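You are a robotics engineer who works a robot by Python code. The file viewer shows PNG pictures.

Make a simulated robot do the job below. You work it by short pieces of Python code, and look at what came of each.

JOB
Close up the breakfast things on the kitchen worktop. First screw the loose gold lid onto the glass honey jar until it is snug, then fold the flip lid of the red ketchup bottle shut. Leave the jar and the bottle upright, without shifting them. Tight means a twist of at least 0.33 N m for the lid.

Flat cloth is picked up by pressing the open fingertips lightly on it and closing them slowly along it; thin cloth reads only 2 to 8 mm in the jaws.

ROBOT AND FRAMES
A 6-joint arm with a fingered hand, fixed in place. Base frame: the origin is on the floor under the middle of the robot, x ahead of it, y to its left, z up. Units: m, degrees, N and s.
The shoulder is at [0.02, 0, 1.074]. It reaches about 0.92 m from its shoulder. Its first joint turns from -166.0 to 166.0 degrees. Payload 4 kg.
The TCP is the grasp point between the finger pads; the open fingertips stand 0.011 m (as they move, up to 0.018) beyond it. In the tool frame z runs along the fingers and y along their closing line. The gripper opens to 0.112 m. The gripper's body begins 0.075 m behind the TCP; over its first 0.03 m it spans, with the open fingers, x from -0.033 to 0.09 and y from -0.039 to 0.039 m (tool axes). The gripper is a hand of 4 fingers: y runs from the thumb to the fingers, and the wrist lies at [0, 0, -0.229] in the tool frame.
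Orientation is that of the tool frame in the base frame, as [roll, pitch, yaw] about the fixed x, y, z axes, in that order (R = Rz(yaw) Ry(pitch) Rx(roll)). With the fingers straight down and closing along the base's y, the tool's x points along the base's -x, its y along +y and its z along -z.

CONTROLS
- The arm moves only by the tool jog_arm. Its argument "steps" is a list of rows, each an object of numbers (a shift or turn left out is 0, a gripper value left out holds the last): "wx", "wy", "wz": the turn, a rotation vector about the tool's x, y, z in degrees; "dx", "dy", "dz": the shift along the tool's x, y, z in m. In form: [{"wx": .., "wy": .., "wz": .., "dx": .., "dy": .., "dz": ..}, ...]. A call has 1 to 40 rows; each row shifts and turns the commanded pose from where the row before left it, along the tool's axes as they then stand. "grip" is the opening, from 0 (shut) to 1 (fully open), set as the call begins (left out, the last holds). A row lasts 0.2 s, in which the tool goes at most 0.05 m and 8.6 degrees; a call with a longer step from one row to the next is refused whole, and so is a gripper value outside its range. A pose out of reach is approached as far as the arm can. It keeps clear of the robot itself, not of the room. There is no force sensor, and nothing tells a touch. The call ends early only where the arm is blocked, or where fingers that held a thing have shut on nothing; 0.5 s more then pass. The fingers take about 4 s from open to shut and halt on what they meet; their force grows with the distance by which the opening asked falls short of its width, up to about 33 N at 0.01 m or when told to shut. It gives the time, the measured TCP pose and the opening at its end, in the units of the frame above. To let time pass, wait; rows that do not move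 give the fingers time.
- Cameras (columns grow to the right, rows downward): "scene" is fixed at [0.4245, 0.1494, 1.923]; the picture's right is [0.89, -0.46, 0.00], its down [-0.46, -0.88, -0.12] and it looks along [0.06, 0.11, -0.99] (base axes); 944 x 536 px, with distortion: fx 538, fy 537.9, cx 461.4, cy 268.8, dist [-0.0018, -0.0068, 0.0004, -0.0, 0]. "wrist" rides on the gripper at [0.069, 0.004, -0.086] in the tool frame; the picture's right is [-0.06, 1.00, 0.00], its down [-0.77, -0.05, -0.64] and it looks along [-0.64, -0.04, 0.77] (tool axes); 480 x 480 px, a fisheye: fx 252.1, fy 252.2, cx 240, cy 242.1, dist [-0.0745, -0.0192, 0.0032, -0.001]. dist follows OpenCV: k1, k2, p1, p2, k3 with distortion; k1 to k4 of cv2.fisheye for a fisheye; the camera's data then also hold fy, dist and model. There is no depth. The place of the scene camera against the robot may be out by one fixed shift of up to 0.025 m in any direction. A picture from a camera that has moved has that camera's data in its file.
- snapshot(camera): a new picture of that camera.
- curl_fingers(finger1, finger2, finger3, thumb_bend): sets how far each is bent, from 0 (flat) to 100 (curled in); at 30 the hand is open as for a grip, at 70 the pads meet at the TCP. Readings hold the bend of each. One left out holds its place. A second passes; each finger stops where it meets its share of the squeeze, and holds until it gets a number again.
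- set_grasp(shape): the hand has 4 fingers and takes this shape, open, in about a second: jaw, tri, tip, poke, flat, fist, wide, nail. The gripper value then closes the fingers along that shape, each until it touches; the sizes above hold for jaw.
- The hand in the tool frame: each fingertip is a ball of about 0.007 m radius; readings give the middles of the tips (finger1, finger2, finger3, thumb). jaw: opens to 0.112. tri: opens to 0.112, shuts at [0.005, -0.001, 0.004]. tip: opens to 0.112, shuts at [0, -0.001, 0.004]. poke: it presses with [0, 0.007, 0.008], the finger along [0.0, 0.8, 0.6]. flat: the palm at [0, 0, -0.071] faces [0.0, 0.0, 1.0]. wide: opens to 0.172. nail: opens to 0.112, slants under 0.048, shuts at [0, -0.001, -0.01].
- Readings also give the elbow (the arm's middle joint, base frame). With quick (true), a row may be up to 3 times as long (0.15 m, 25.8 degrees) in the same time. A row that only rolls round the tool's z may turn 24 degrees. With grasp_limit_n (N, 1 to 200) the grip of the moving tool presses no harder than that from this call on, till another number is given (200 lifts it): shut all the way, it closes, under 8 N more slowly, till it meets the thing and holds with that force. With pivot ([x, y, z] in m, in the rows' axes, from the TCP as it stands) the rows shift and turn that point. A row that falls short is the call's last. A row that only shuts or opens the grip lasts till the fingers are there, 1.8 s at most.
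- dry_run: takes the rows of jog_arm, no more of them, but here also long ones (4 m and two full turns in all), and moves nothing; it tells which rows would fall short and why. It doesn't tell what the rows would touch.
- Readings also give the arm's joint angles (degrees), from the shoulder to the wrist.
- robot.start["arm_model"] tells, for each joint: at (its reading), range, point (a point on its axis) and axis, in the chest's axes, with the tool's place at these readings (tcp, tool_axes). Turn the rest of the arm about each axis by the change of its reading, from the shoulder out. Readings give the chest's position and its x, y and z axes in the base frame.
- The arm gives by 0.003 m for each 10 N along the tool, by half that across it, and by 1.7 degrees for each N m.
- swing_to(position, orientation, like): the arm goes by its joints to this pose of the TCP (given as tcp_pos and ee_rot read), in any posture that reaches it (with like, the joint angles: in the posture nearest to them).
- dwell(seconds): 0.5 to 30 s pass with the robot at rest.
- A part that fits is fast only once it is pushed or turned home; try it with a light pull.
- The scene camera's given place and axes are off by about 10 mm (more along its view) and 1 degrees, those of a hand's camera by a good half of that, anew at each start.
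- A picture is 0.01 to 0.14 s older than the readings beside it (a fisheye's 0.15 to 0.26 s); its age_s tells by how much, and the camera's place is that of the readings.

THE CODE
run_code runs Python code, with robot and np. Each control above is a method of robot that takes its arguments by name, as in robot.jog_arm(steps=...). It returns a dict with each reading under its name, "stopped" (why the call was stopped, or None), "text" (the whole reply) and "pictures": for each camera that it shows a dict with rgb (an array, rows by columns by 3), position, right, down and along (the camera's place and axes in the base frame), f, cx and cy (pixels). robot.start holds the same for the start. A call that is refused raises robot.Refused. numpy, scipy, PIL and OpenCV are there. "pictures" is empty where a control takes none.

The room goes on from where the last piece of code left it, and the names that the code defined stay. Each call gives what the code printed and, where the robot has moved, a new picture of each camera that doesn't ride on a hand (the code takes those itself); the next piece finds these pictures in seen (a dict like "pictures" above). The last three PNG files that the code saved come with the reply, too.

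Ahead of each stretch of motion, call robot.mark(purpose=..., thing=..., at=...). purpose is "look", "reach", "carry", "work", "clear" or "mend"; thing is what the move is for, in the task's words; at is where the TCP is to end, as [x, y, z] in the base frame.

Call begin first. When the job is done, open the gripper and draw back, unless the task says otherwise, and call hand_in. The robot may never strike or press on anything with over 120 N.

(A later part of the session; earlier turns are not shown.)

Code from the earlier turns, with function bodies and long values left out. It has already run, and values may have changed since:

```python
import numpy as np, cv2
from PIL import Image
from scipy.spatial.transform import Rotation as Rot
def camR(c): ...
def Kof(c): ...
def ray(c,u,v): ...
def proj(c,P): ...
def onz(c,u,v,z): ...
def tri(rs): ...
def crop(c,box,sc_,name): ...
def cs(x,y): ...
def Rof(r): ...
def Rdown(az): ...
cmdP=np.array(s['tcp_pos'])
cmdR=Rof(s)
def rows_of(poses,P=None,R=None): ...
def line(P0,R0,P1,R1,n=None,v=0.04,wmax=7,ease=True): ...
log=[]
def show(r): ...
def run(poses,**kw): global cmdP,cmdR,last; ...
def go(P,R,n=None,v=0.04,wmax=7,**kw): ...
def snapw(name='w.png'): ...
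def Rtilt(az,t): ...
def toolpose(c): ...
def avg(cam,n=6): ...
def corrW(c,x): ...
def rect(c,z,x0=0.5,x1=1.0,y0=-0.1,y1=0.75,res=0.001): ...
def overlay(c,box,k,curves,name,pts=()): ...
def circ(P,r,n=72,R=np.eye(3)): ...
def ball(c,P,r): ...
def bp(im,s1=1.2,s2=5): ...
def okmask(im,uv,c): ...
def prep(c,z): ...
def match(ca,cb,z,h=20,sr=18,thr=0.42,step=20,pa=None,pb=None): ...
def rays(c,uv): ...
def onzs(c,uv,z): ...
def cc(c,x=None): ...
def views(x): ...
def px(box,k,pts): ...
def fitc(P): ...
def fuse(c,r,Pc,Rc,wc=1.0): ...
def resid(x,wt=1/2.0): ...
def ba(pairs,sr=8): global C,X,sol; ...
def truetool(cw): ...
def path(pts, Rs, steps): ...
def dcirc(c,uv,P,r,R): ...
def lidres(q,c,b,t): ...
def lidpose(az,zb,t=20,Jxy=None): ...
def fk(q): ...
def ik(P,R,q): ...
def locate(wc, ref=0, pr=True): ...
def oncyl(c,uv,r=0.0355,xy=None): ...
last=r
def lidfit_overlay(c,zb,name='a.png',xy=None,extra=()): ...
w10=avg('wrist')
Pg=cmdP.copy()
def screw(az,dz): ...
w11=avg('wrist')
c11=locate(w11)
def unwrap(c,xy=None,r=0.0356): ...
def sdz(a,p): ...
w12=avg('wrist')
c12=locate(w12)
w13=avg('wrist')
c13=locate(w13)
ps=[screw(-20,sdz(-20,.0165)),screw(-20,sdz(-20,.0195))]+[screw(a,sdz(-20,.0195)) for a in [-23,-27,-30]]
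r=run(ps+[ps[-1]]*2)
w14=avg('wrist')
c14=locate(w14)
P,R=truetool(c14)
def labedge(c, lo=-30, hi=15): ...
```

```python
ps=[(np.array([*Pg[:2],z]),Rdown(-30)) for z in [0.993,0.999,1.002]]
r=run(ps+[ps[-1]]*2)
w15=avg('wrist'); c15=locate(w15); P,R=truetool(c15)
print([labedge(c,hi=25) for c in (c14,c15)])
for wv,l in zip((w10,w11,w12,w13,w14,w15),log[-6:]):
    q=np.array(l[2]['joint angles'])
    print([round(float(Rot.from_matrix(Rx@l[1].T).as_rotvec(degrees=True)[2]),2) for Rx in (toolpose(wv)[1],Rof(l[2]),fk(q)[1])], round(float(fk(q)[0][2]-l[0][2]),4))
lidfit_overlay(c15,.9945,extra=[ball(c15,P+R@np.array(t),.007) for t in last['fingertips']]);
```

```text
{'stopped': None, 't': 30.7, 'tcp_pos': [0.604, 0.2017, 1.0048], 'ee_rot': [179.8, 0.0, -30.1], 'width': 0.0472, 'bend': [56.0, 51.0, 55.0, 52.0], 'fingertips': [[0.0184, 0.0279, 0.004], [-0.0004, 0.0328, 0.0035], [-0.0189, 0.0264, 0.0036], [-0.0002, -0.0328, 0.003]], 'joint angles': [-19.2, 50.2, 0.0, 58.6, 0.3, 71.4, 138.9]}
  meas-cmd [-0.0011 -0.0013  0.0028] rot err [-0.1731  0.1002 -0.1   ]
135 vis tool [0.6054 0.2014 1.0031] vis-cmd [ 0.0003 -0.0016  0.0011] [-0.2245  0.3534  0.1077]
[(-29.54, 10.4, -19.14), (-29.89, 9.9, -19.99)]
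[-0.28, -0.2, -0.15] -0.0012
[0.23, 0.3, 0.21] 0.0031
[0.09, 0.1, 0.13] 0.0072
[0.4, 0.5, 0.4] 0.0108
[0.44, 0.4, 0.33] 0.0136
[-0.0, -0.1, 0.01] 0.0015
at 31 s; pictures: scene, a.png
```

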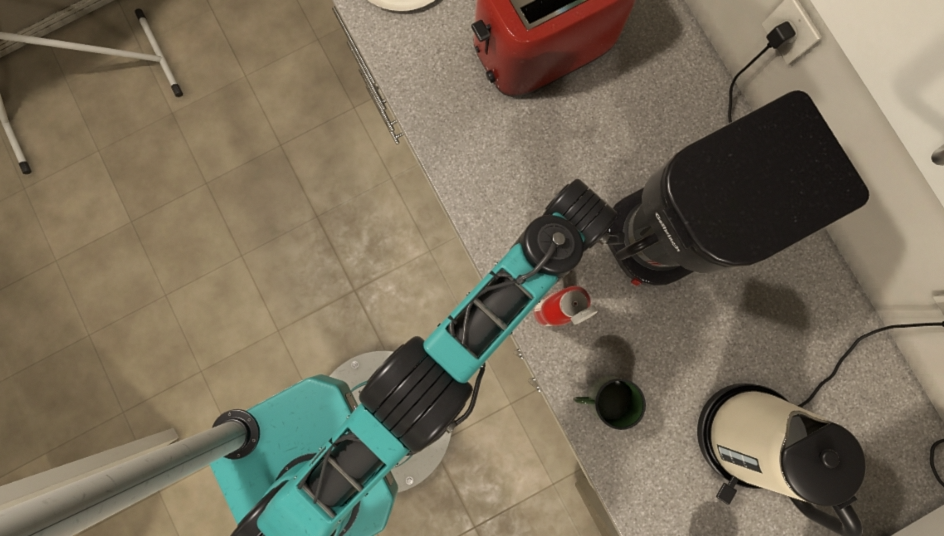

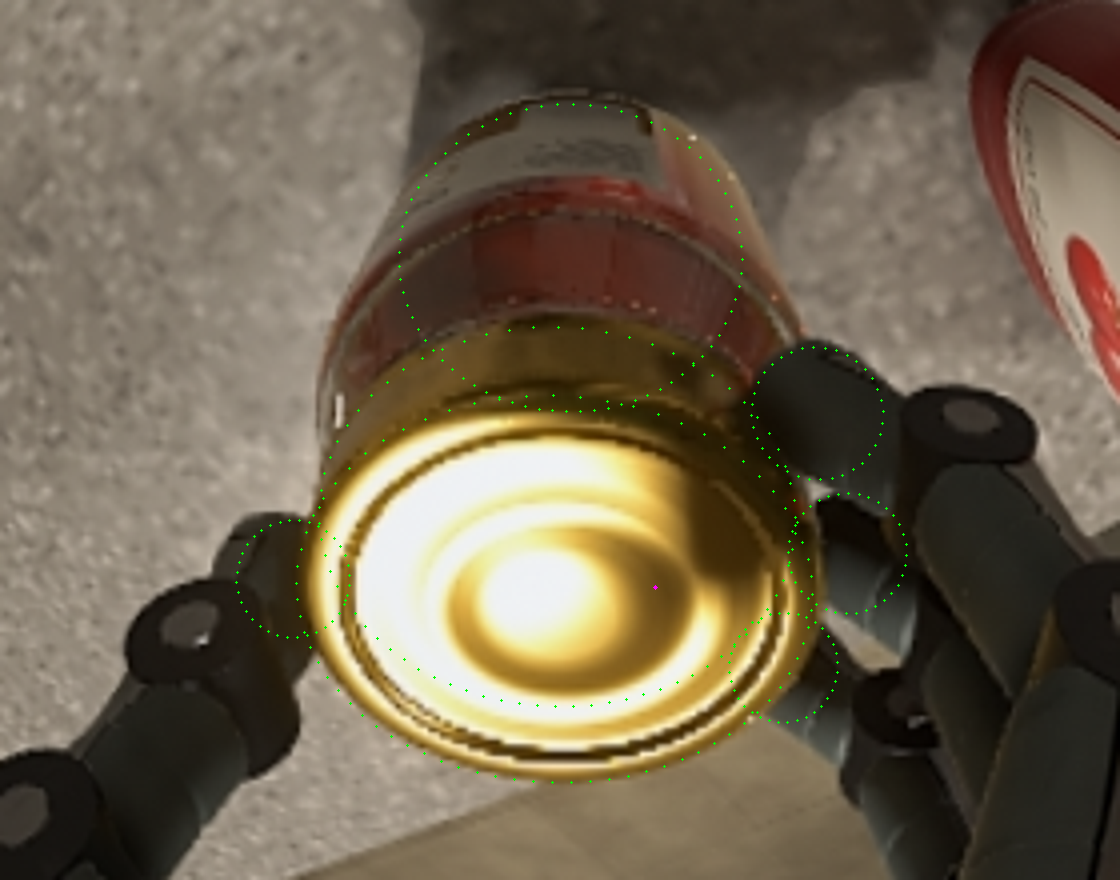

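```python
robot.mark(purpose='work',thing='glass honey jar',at=[0.605,0.203,1.004])
ps=[(np.array([*Pg[:2],1.005]),Rdown(a)) for a in [-30,-25,-14,-2,10,17]]
r=run(ps+[ps[-1]]*2)
w16=avg('wrist'); c16=locate(w16); P,R=truetool(c16)
print([labedge(c,hi=25) for c in (c15,c16)])
def lag(wv):
    l=log[-1]; q=np.array(l[2]['joint angles'])
    print('lag',[round(float(Rot.from_matrix(Rx@l[1].T).as_rotvec(degrees=True)[2]),2) for Rx in (toolpose(wv)[1],Rof(l[2]),fk(q)[1])], 'dz',round(float(fk(q)[0][2]-l[0][2]),4))
lag(w16)
lidfit_overlay(c16,.9945,extra=[ball(c16,P+R@np.array(t),.007) for t in last['fingertips']]);
```

```text
{'stopped': None, 't': 32.5, 'tcp_pos': [0.6043, 0.2024, 1.0036], 'ee_rot': [179.8, 0.2, 16.9], 'width': 0.0472, 'bend': [55.0, 51.0, 55.0, 52.0], 'fingertips': [[0.0184, 0.0279, 0.004], [-0.0004, 0.0328, 0.0035], [-0.0188, 0.0274, 0.0054], [-0.0002, -0.0328, 0.003]], 'joint angles': [-19.3, 49.9, 0.0, 59.1, 0.7, 71.2, 91.7]}
  meas-cmd [-0.0008 -0.0006 -0.0014] rot err [-0.2496  0.133  -0.0997]
69 vis tool [0.604  0.2016 1.0035] vis-cmd [-0.0011 -0.0014 -0.0015] [-0.0767  0.1034  0.1793]
[(-29.89, 9.9, -19.99), (17.18, 9.6, 26.78)]
lag [-0.13, -0.1, -0.07] dz -0.0009
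at 33 s; pictures: scene, a.png
```

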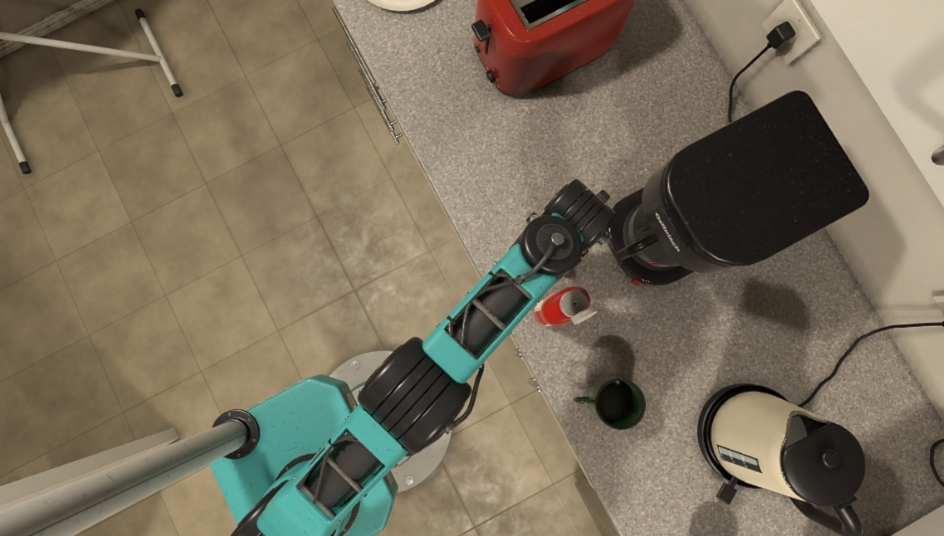

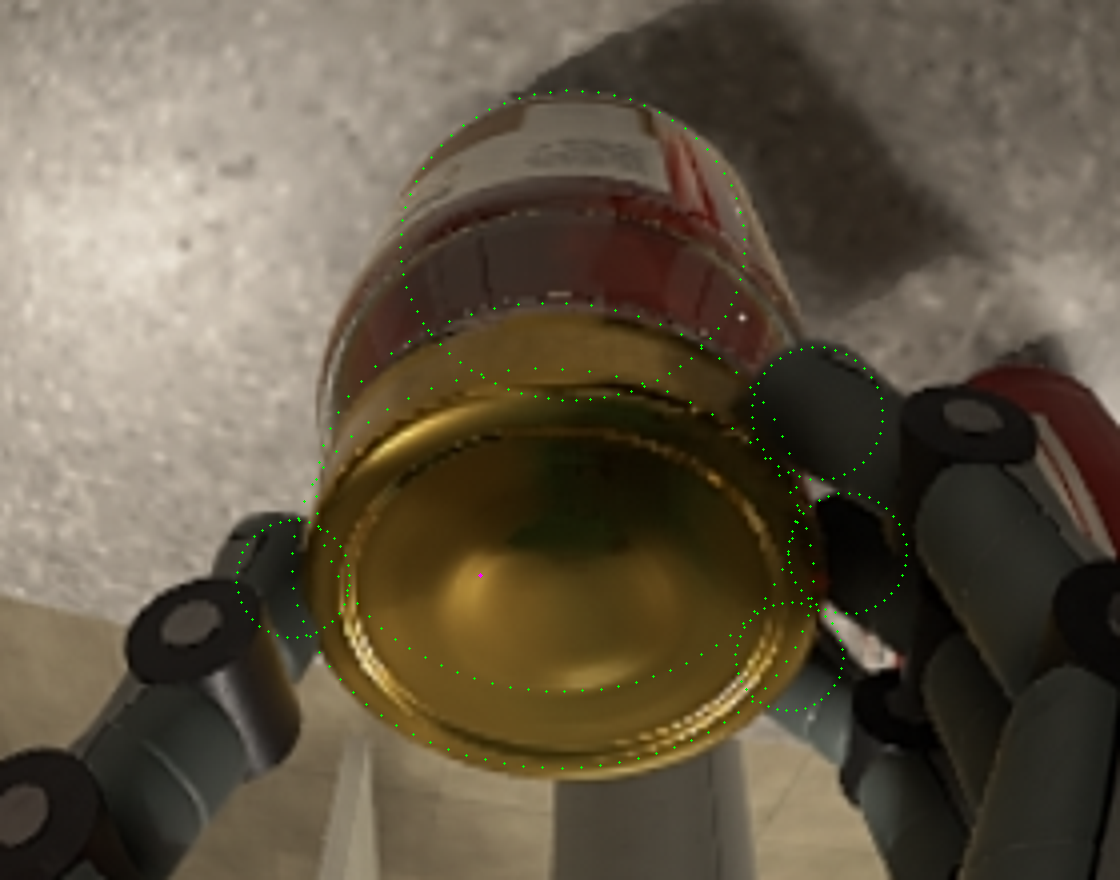

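```python
robot.mark(purpose='work',thing='gold lid',at=[0.605,0.203,1.017])
def at(z,az): return (np.array([*Pg[:2],z]),Rdown(az))
r=run([at(1.005,17)],grip=0.64)
if r['width']>0.064:
    r=run([at(1.011,18),at(1.020,20),at(1.025,21)])
    r=robot.curl_fingers(finger1=68,finger2=59.5,finger3=68,thumb_bend=60); show(r); last=r
    w17=avg('wrist'); c17=locate(w17); P,R=truetool(c17); lag(w17); print(labedge(c17,hi=25))
    lidfit_overlay(c17,.9945,xy=P[:2],extra=[ball(c17,P+R@np.array(t),.007) for t in last['fingertips']]);
```

```text
{'stopped': None, 't': 34.0, 'tcp_pos': [0.6044, 0.2024, 1.0035], 'ee_rot': [180.0, 0.2, 17.0], 'width': 0.0705, 'bend': [45.0, 44.0, 44.0, 45.0], 'fingertips': [[0.0183, 0.0418, 0.0035], [0.0, 0.043, 0.0038], [-0.0193, 0.0427, 0.0036], [0.0001, -0.0439, 0.0028]], 'joint angles': [-19.2, 50.0, 0.0, 59.0, 0.0, 71.2, 92.3]}
  meas-cmd [-0.0007 -0.0006 -0.0015] rot err [-0.0585  0.1913  0.    ]
{'stopped': None, 't': 35.0, 'tcp_pos': [0.6041, 0.2018, 1.0252], 'ee_rot': [180.0, 0.1, 20.9], 'width': 0.071, 'bend': [45.0, 44.0, 44.0, 45.0], 'fingertips': [[0.0183, 0.0418, 0.0035], [0.0, 0.043, 0.0038], [-0.0193, 0.0427, 0.0036], [0.0001, -0.0439, 0.0028]], 'joint angles': [-19.2, 49.1, 0.0, 56.8, 0.0, 74.1, 88.3]}
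  meas-cmd [-0.001  -0.0012  0.0002] rot err [-0.0358  0.0934 -0.1   ]
{'stopped': None, 't': 36.1, 'tcp_pos': [0.6042, 0.2019, 1.025], 'ee_rot': [180.0, 0.1, 20.8], 'width': 0.0234, 'bend': [67.0, 59.0, 67.0, 60.0], 'fingertips': [[0.0195, 0.0098, 0.0055], [0.0003, 0.0221, 0.0052], [-0.0194, 0.0108, 0.0047], [0.0, -0.0226, 0.0034]], 'joint angles': [-19.2, 49.2, 0.0, 56.8, 0.0, 74.1, 88.3]}
91 vis tool [0.6042 0.2017 1.0238] vis-cmd [-0.0009 -0.0013 -0.0012] [-0.1871  0.146  -0.1613]
lag [-0.16, -0.1, -0.11] dz -0.0003
(20.84, 5.9, 26.74)
at 36 s; pictures: scene, a.png
```

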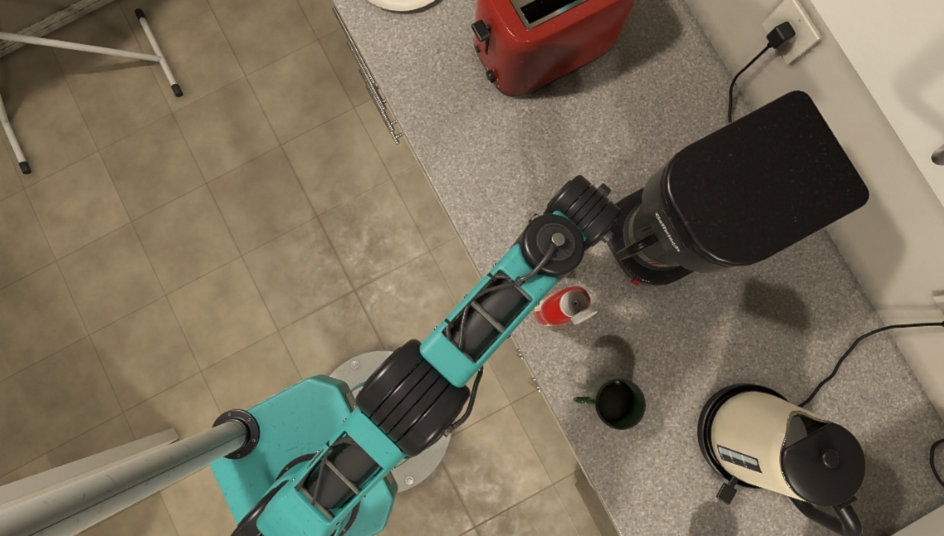

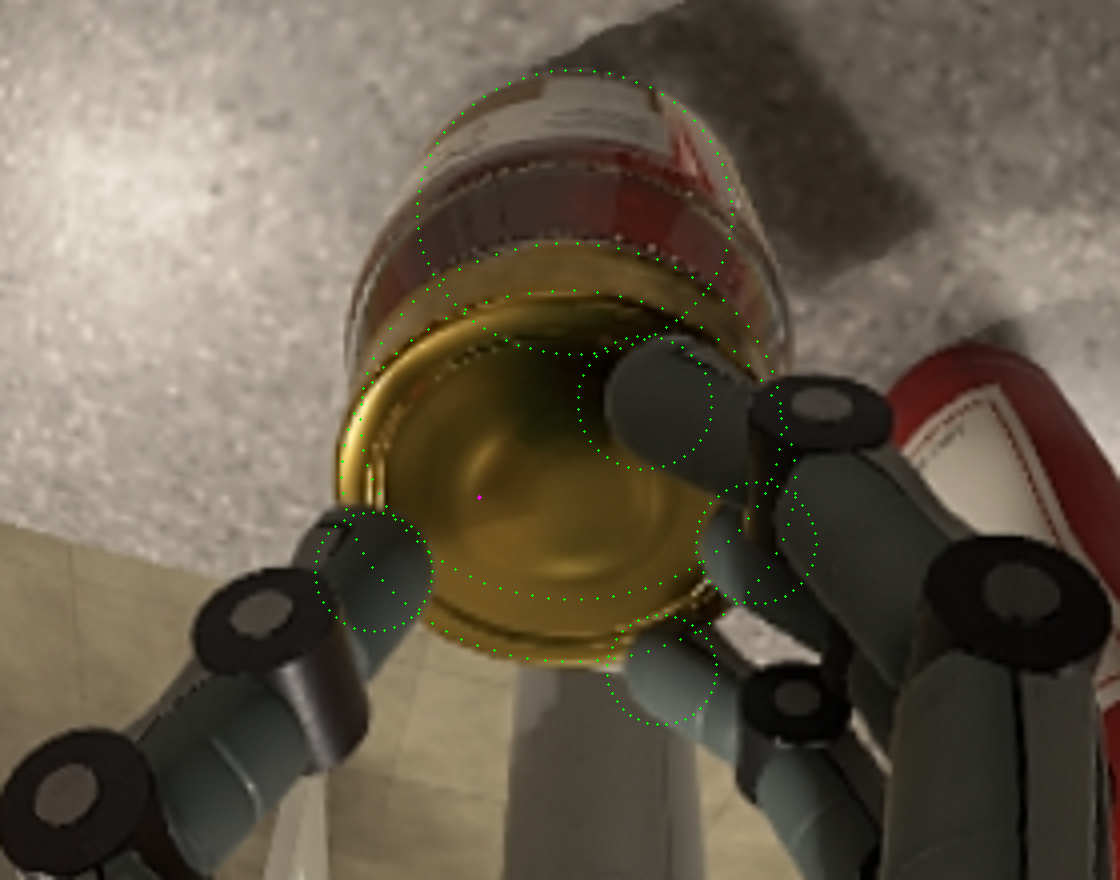

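```python
r=run([at(z,21) for z in [1.021,1.017,1.012,1.007,1.002,1.002]])
w18=avg('wrist'); c18=locate(w18); P,R=truetool(c18); lag(w18); print(labedge(c18,hi=25))
lidfit_overlay(c18,.9945,xy=P[:2],extra=[ball(c18,P+R@np.array(t),.007) for t in last['fingertips']]);
```

```text
{'stopped': None, 't': 37.8, 'tcp_pos': [0.604, 0.2021, 1.0218], 'ee_rot': [180.0, -0.5, 20.9], 'width': 0.0226, 'bend': [68.0, 59.0, 68.0, 59.0], 'fingertips': [[0.0193, 0.0098, 0.0039], [0.0, 0.0224, 0.0046], [-0.019, 0.0088, 0.0038], [0.0, -0.0226, 0.0034]], 'joint angles': [-19.1, 49.2, 0.0, 57.3, -0.1, 73.1, 88.4]}
  meas-cmd [-0.0011 -0.0009  0.0198] rot err [ 0.1788 -0.4669 -0.1   ]
88 vis tool [0.6049 0.2014 1.0205] vis-cmd [-0.0002 -0.0016  0.0185] [ 0.0652 -0.2836 -0.1962]
lag [-0.12, -0.1, -0.21] dz 0.019
(20.8, 6.6, 27.4)
at 38 s; pictures: scene, a.png
```

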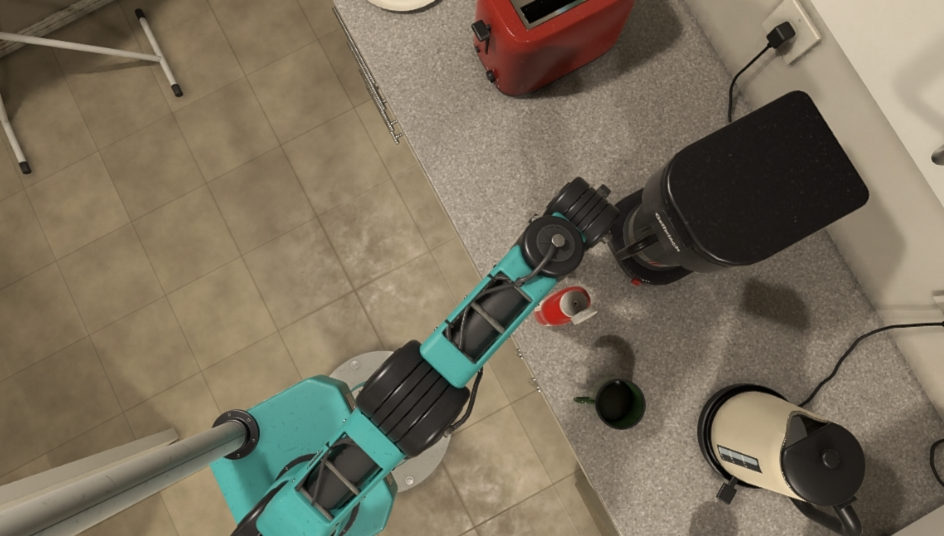

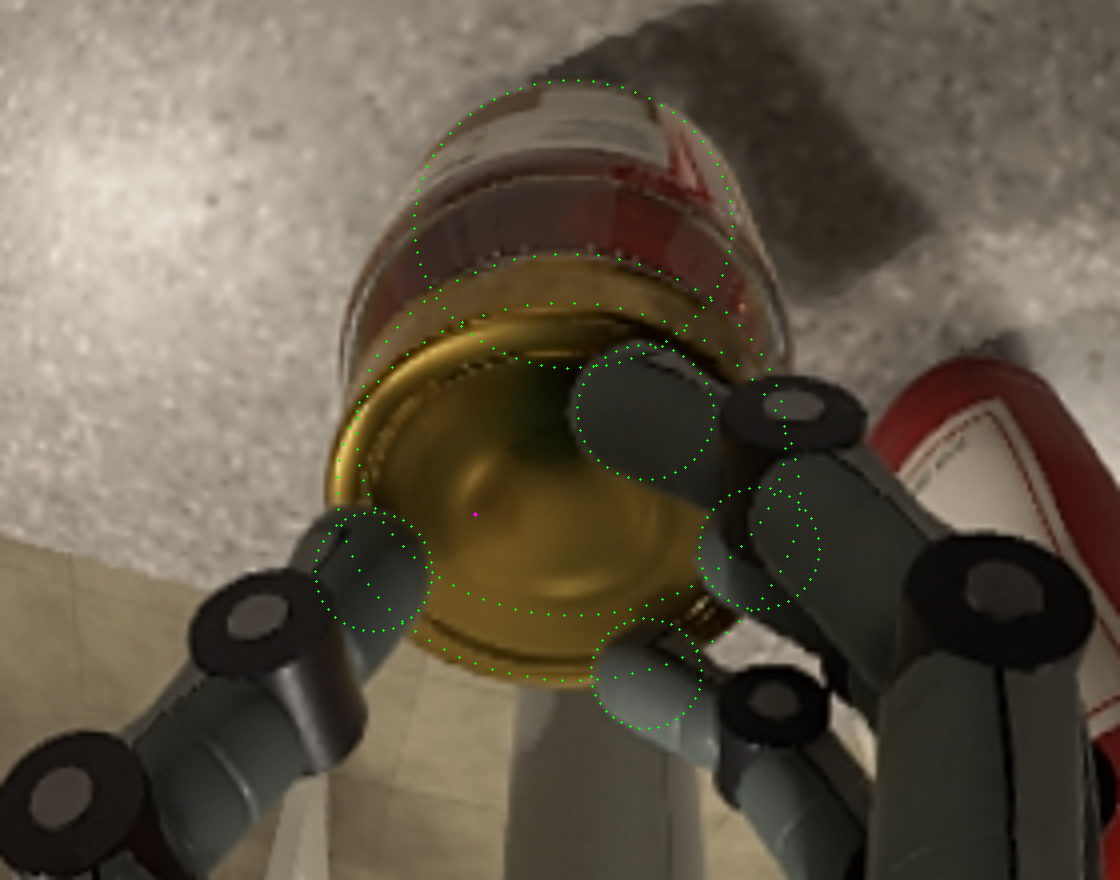

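```python
r=run([at(0.9995,a) for a in [21,18,14,10,7.5,6,6,6]])
w19=avg('wrist'); c19=locate(w19); P,R=truetool(c19); lag(w19); print(labedge(c19,hi=30))
lidfit_overlay(c19,.9945,xy=P[:2],extra=[ball(c19,P+R@np.array(t),.007) for t in last['fingertips']]);
```

```text
{'stopped': None, 't': 39.5, 'tcp_pos': [0.6053, 0.2018, 1.0216], 'ee_rot': [-179.6, -0.3, 6.4], 'width': 0.0263, 'bend': [63.0, 60.0, 69.0, 63.0], 'fingertips': [[0.0194, 0.0155, 0.0049], [-0.0002, 0.0202, 0.0054], [-0.0187, 0.0083, 0.0047], [0.0003, -0.0199, 0.0042]], 'joint angles': [-18.8, 49.2, 0.0, 57.2, -1.0, 73.2, 103.4]}
  meas-cmd [ 0.0002 -0.0012  0.0221] rot err [ 0.4301 -0.255   0.401 ]
95 vis tool [0.6056 0.2012 1.022 ] vis-cmd [ 0.0005 -0.0018  0.0225] [ 0.3697 -0.2543  0.5437]
lag [0.43, 0.4, 0.35] dz 0.0221
(6.54, -13.0, -6.46)
at 40 s; pictures: scene, a.png
```

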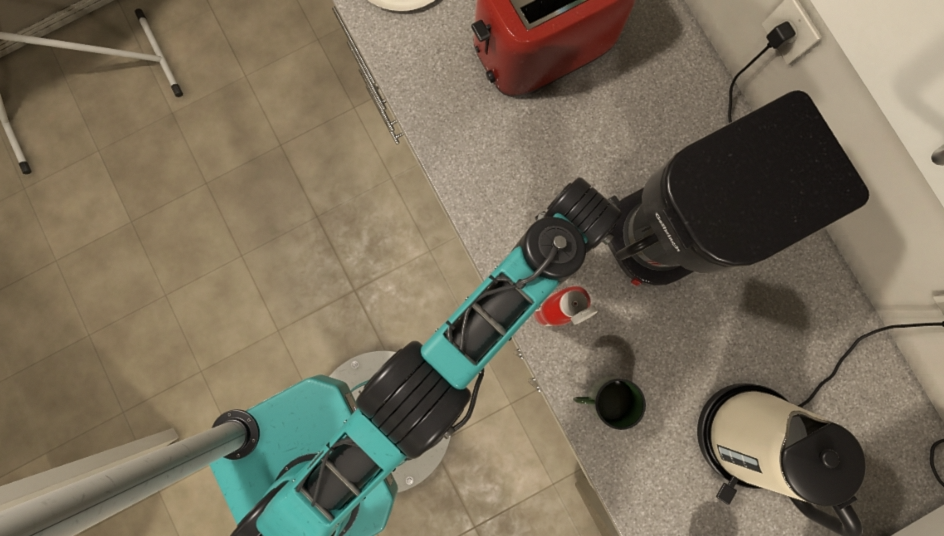

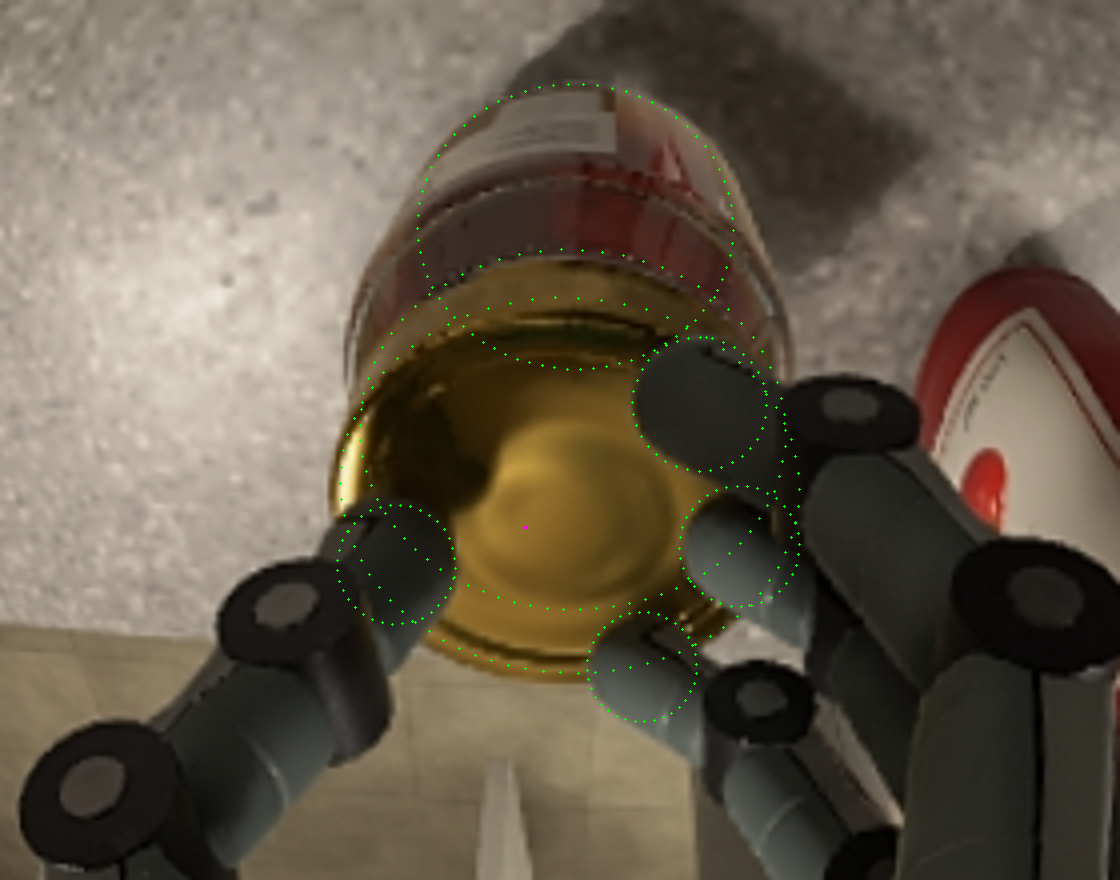

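```python
robot.mark(purpose='mend',thing='gold lid',at=[0.605,0.203,1.018])
r=run([at(z,a) for z,a in [(1.007,6.3),(1.016,6.4),(1.023,6.4),(1.0265,6.4)]])
r=robot.curl_fingers(finger1=57.7,finger2=53,finger3=57.7,thumb_bend=53.7); show(r); last=r
w20=avg('wrist'); c20=locate(w20); P,R=truetool(c20); lag(w20); print(labedge(c20,lo=5,hi=30))
lidfit_overlay(c20,.9955,xy=P[:2],extra=[ball(c20,P+R@np.array(t),.007) for t in last['fingertips']]);
Image.fromarray(np.vstack([unwrap(c,np.array([.6045,.2016]))[:,:700] for c in (c17,c18,c19,c20)])).save('b.png')
```

```text
{'stopped': None, 't': 40.8, 'tcp_pos': [0.6048, 0.2008, 1.026], 'ee_rot': [179.8, -0.1, 6.5], 'width': 0.0277, 'bend': [63.0, 58.0, 67.0, 58.0], 'fingertips': [[0.0183, 0.0148, 0.0062], [0.0, 0.023, 0.0041], [-0.018, 0.0106, 0.0037], [0.0003, -0.023, 0.0021]], 'joint angles': [-19.1, 48.9, 0.0, 56.9, 0.4, 74.1, 102.4]}
  meas-cmd [-0.0003 -0.0022 -0.0005] rot err [-0.1875 -0.1218  0.0998]
{'stopped': None, 't': 41.7, 'tcp_pos': [0.6049, 0.2007, 1.0261], 'ee_rot': [179.8, -0.2, 6.5], 'width': 0.0444, 'bend': [57.0, 53.0, 57.0, 53.0], 'fingertips': [[0.0186, 0.025, 0.0052], [0.0006, 0.0299, 0.0049], [-0.0196, 0.0253, 0.004], [0.0004, -0.0306, 0.003]], 'joint angles': [-19.1, 48.9, 0.0, 56.9, 0.4, 74.1, 102.4]}
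95 vis tool [0.6043 0.2004 1.0257] vis-cmd [-0.0008 -0.0026 -0.0008] [-0.1963  0.0201 -0.0037]
lag [0.0, 0.1, -0.09] dz -0.0001
(6.4, 23.0, 29.4)
at 42 s; pictures: scene, a.png, b.png
```

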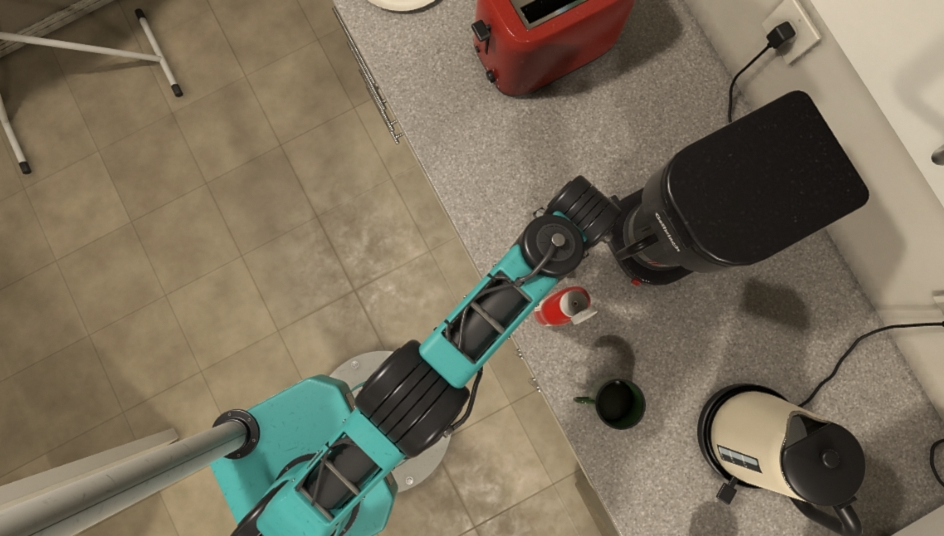

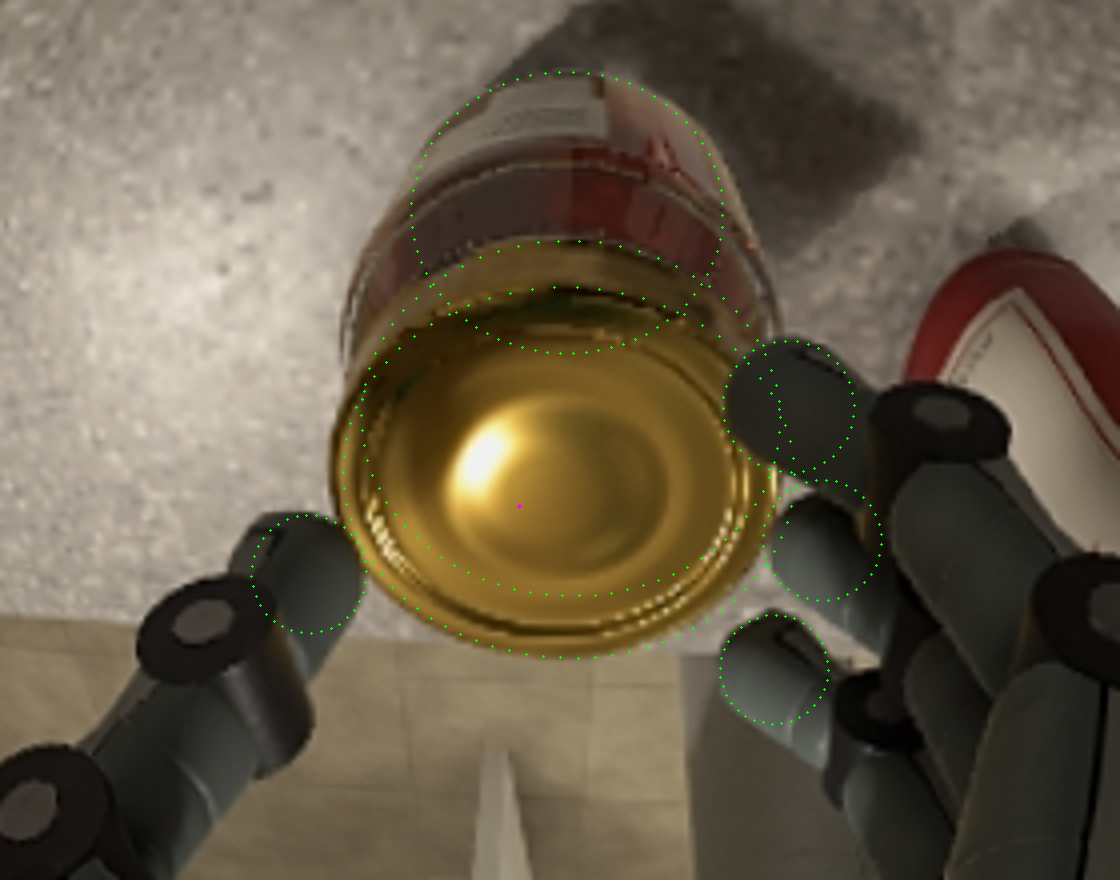

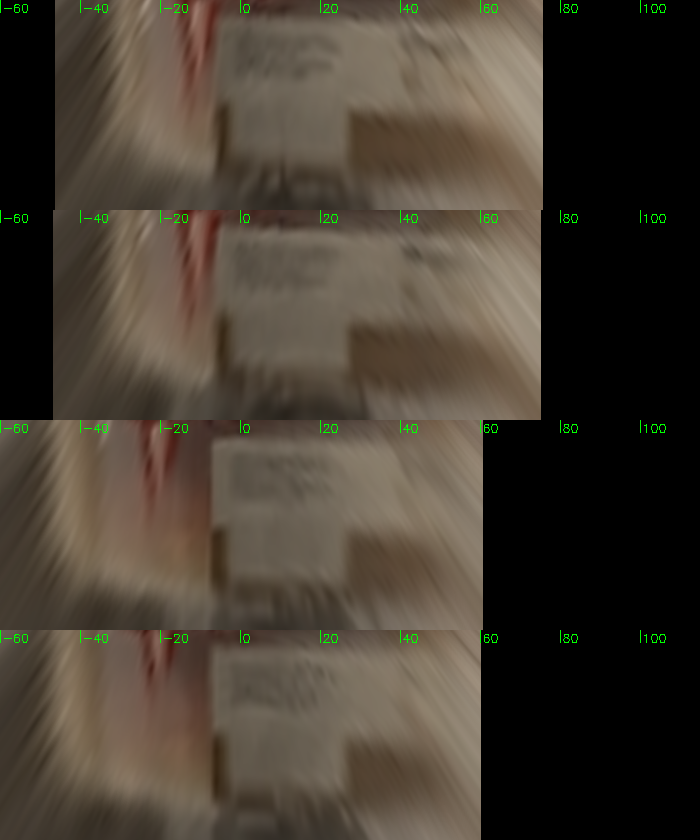

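```python
Pg=Pg+[0.0002,0.0007,0]
r=run([at(z,6.4) for z in [1.021,1.017,1.015]])
if r['tcp_pos'][2]>1.0175:
    r=run([at(z,6.4) for z in [1.010,1.006,1.004,1.004]],grip=0.0,grasp_limit_n=18)
w21=avg('wrist'); c21=locate(w21); P,R=truetool(c21); lag(w21)
lidfit_overlay(c21,.9955,xy=P[:2],extra=[ball(c21,P+R@np.array(t),.007) for t in last['fingertips']]);
```

```text
{'stopped': None, 't': 42.8, 'tcp_pos': [0.6048, 0.2018, 1.0211], 'ee_rot': [179.5, 0.0, 6.4], 'width': 0.0445, 'bend': [57.0, 53.0, 57.0, 53.0], 'fingertips': [[0.0186, 0.025, 0.0052], [0.0006, 0.0299, 0.0049], [-0.0196, 0.0253, 0.004], [0.0004, -0.0306, 0.003]], 'joint angles': [-19.5, 49.5, 0.0, 56.7, 1.7, 73.9, 101.5]}
  meas-cmd [-0.0005 -0.0019  0.0061] rot err [-0.4969 -0.0557 -0.    ]
{'stopped': None, 't': 44.0, 'tcp_pos': [0.6054, 0.2032, 1.0191], 'ee_rot': [179.2, -0.4, 6.2], 'width': 0.0398, 'bend': [58.0, 54.0, 57.0, 56.0], 'fingertips': [[0.0189, 0.024, 0.0037], [0.0002, 0.0293, 0.0037], [-0.0198, 0.0248, 0.0035], [0.0003, -0.0264, 0.0026]], 'joint angles': [-19.8, 49.5, 0.0, 57.0, 2.6, 73.3, 101.1]}
  meas-cmd [ 0.0001 -0.0005  0.0151] rot err [-0.7513 -0.4854 -0.2028]
91 vis tool [0.6051 0.2019 1.0188] vis-cmd [-0.0002 -0.0018  0.0148] [-0.8157 -0.2069 -0.1672]
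lag [-0.28, -0.2, -0.2] dz 0.0154
at 44 s; pictures: scene, a.png
```

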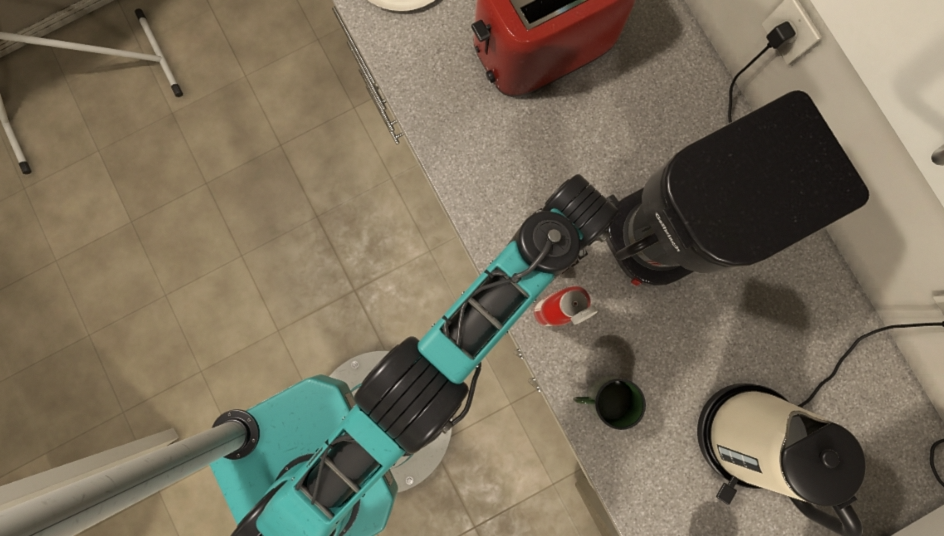

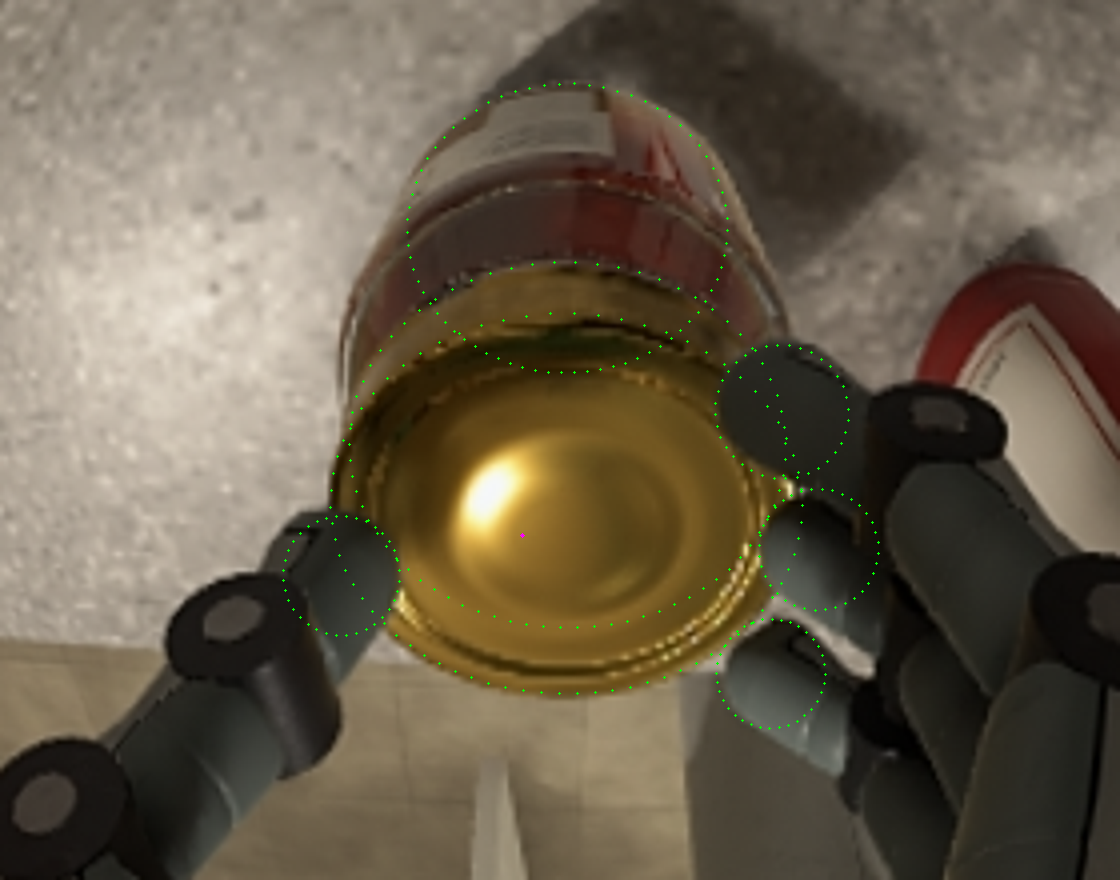

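```python
robot.mark(purpose='work',thing='gold lid',at=[0.605,0.203,1.018])
def at2(z,az,tx=-1.2): return (np.array([*Pg[:2],z]),Rdown(az)@Rot.from_euler('x',tx,degrees=True).as_matrix())
r=run([at2(1.000,6.4,-.8),at2(.9955,6.4)]+[at2(.9955,a) for a in [4,0,-4,-7,-8,-8,-8]],grasp_limit_n=14)
w22=avg('wrist'); c22=locate(w22); P,R=truetool(c22); lag(w22)
lidfit_overlay(c22,.9955,xy=P[:2],extra=[ball(c22,P+R@np.array(t),.007) for t in last['fingertips']]);
Image.fromarray(np.vstack([unwrap(c,np.array([.6045,.2016]))[:,:700] for c in (c21,c22)])).save('b.png')
```

```text
{'stopped': None, 't': 45.9, 'tcp_pos': [0.6046, 0.2041, 1.0185], 'ee_rot': [178.9, -0.7, -7.5], 'width': 0.0388, 'bend': [57.0, 53.0, 63.0, 56.0], 'fingertips': [[0.0189, 0.0254, 0.0035], [-0.0004, 0.0312, 0.0026], [-0.0185, 0.0185, 0.001], [-0.0006, -0.0256, 0.0017]], 'joint angles': [-20.3, 50.1, 0.0, 56.1, 4.7, 73.7, 113.2]}
  meas-cmd [-0.0007  0.0004  0.023 ] rot err [ 0.0047 -0.7071  0.5006]
113 vis tool [0.6064 0.2036 1.0178] vis-cmd [ 0.0011 -0.0001  0.0223] [-0.1159 -0.4906  0.6222]
lag [0.52, 0.5, 0.59] dz 0.0222
at 46 s; pictures: scene, a.png, b.png
```

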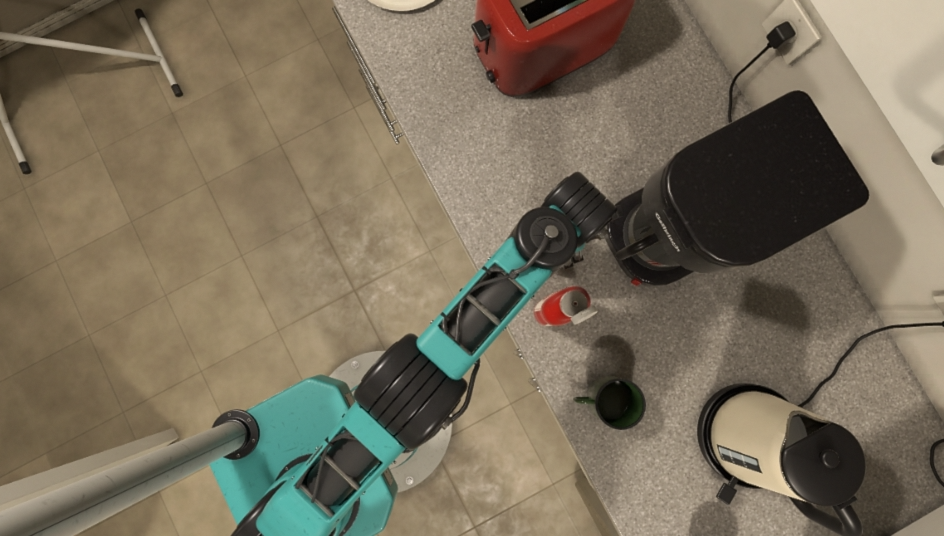

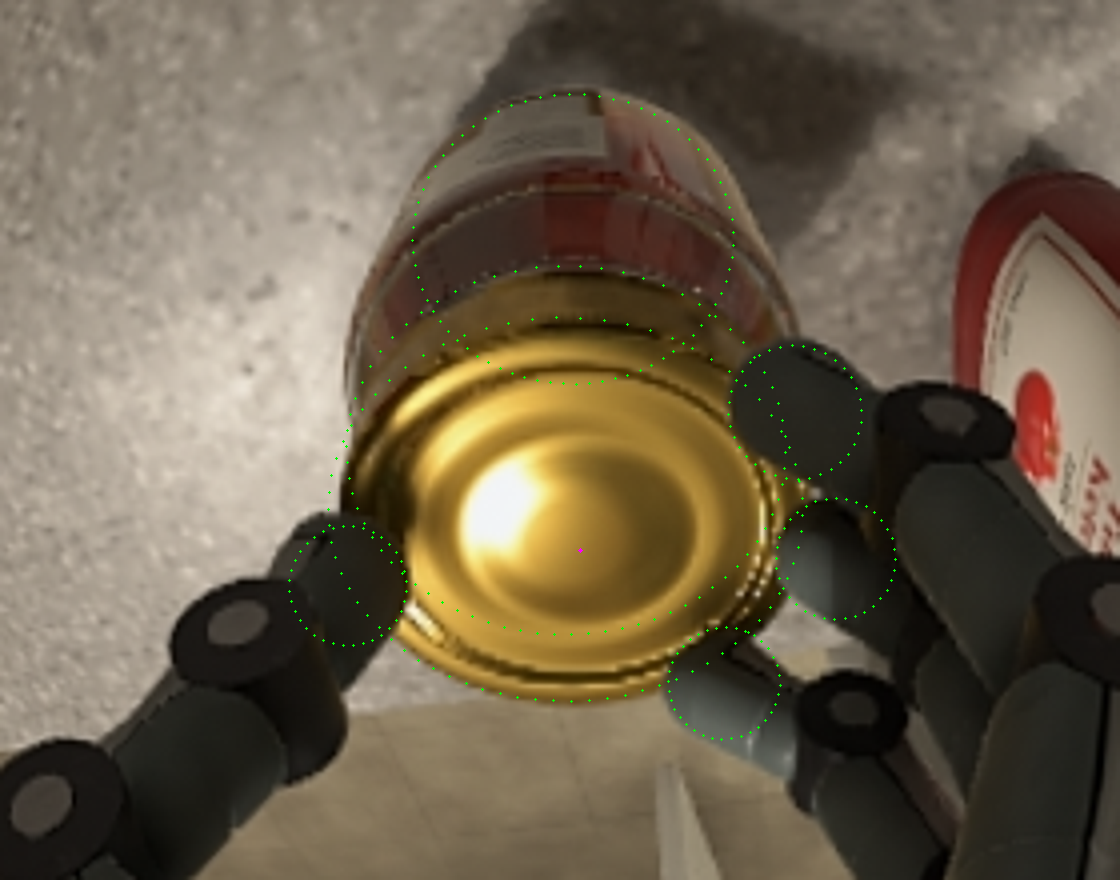

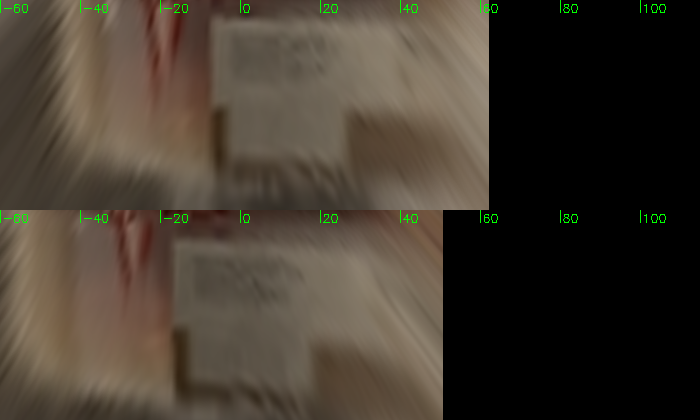

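```python
r=robot.dwell(seconds=0.5); last=r; log.append((cmdP.copy(),cmdR.copy(),r)); show(r)
w23=avg('wrist'); c23=locate(w23); lag(w23)
print(labedge(c22,lo=5,hi=35),labedge(c23,lo=5,hi=35))
```

```text
{'stopped': None, 't': 46.4, 'tcp_pos': [0.6045, 0.2042, 1.0185], 'ee_rot': [178.8, -0.8, -7.6], 'width': 0.0388, 'bend': [57.0, 53.0, 63.0, 56.0], 'fingertips': [[0.0189, 0.0254, 0.0035], [-0.0004, 0.0312, 0.0026], [-0.0185, 0.0185, 0.001], [-0.0006, -0.0256, 0.0017]], 'joint angles': [-20.3, 50.1, 0.0, 56.1, 4.7, 73.7, 113.3]}
113 vis tool [0.6064 0.2036 1.0177] vis-cmd [ 0.0011 -0.0001  0.0222] [-0.1468 -0.5193  0.5643]
lag [0.44, 0.4, 0.49] dz 0.0222
(-7.38, 18.2, 10.82) (-7.43, 19.2, 11.77)
at 46 s; pictures: scene
```

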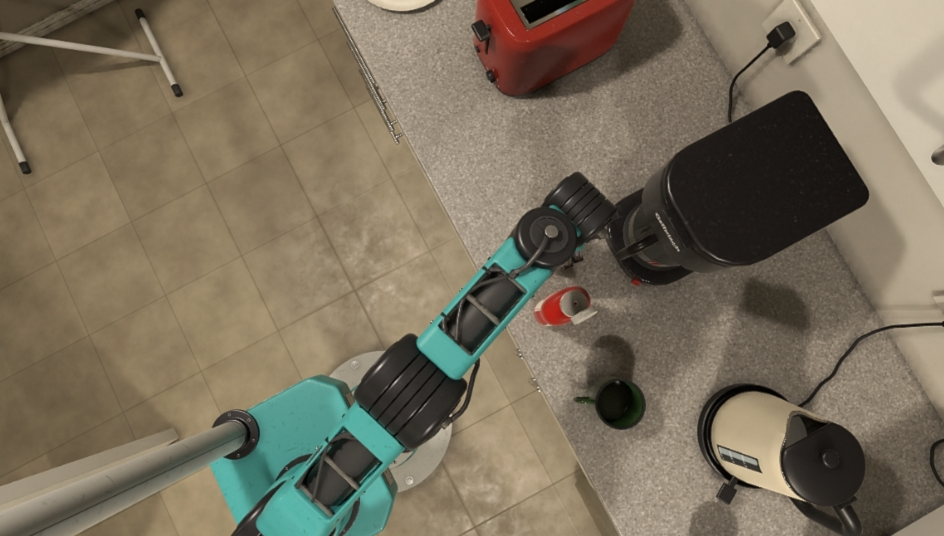

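```python
r=run([at2(.993,a) for a in [-8.6,-9.3,-10,-10.5,-11,-11]],grasp_limit_n=17)
w24=avg('wrist'); c24=locate(w24); P,R=truetool(c24); lag(w24)
lidfit_overlay(c24,.9955,xy=P[:2],extra=[ball(c24,P+R@np.array(t),.007) for t in last['fingertips']]);
Image.fromarray(np.vstack([unwrap(c,np.array([.6045,.2016]))[:,:500] for c in (c23,c24)])).resize((1000,840)).save('b.png')
```

```text
{'stopped': None, 't': 47.7, 'tcp_pos': [0.6046, 0.2043, 1.0183], 'ee_rot': [179.0, -0.7, -10.1], 'width': 0.0395, 'bend': [57.0, 53.0, 63.0, 56.0], 'fingertips': [[0.0195, 0.0264, 0.0044], [-0.0004, 0.0312, 0.0026], [-0.0185, 0.0185, 0.001], [-0.0006, -0.0256, 0.0011]], 'joint angles': [-20.3, 50.1, 0.0, 56.1, 4.4, 73.7, 116.2]}
  meas-cmd [-0.0007  0.0006  0.0253] rot err [ 0.0685 -0.7248  0.9012]
121 vis tool [0.6064 0.2039 1.0176] vis-cmd [0.0011 0.0002 0.0246] [-0.2177 -0.7239  1.267 ]
lag [0.91, 0.9, 0.88] dz 0.0247
at 48 s; pictures: scene, a.png, b.png
```

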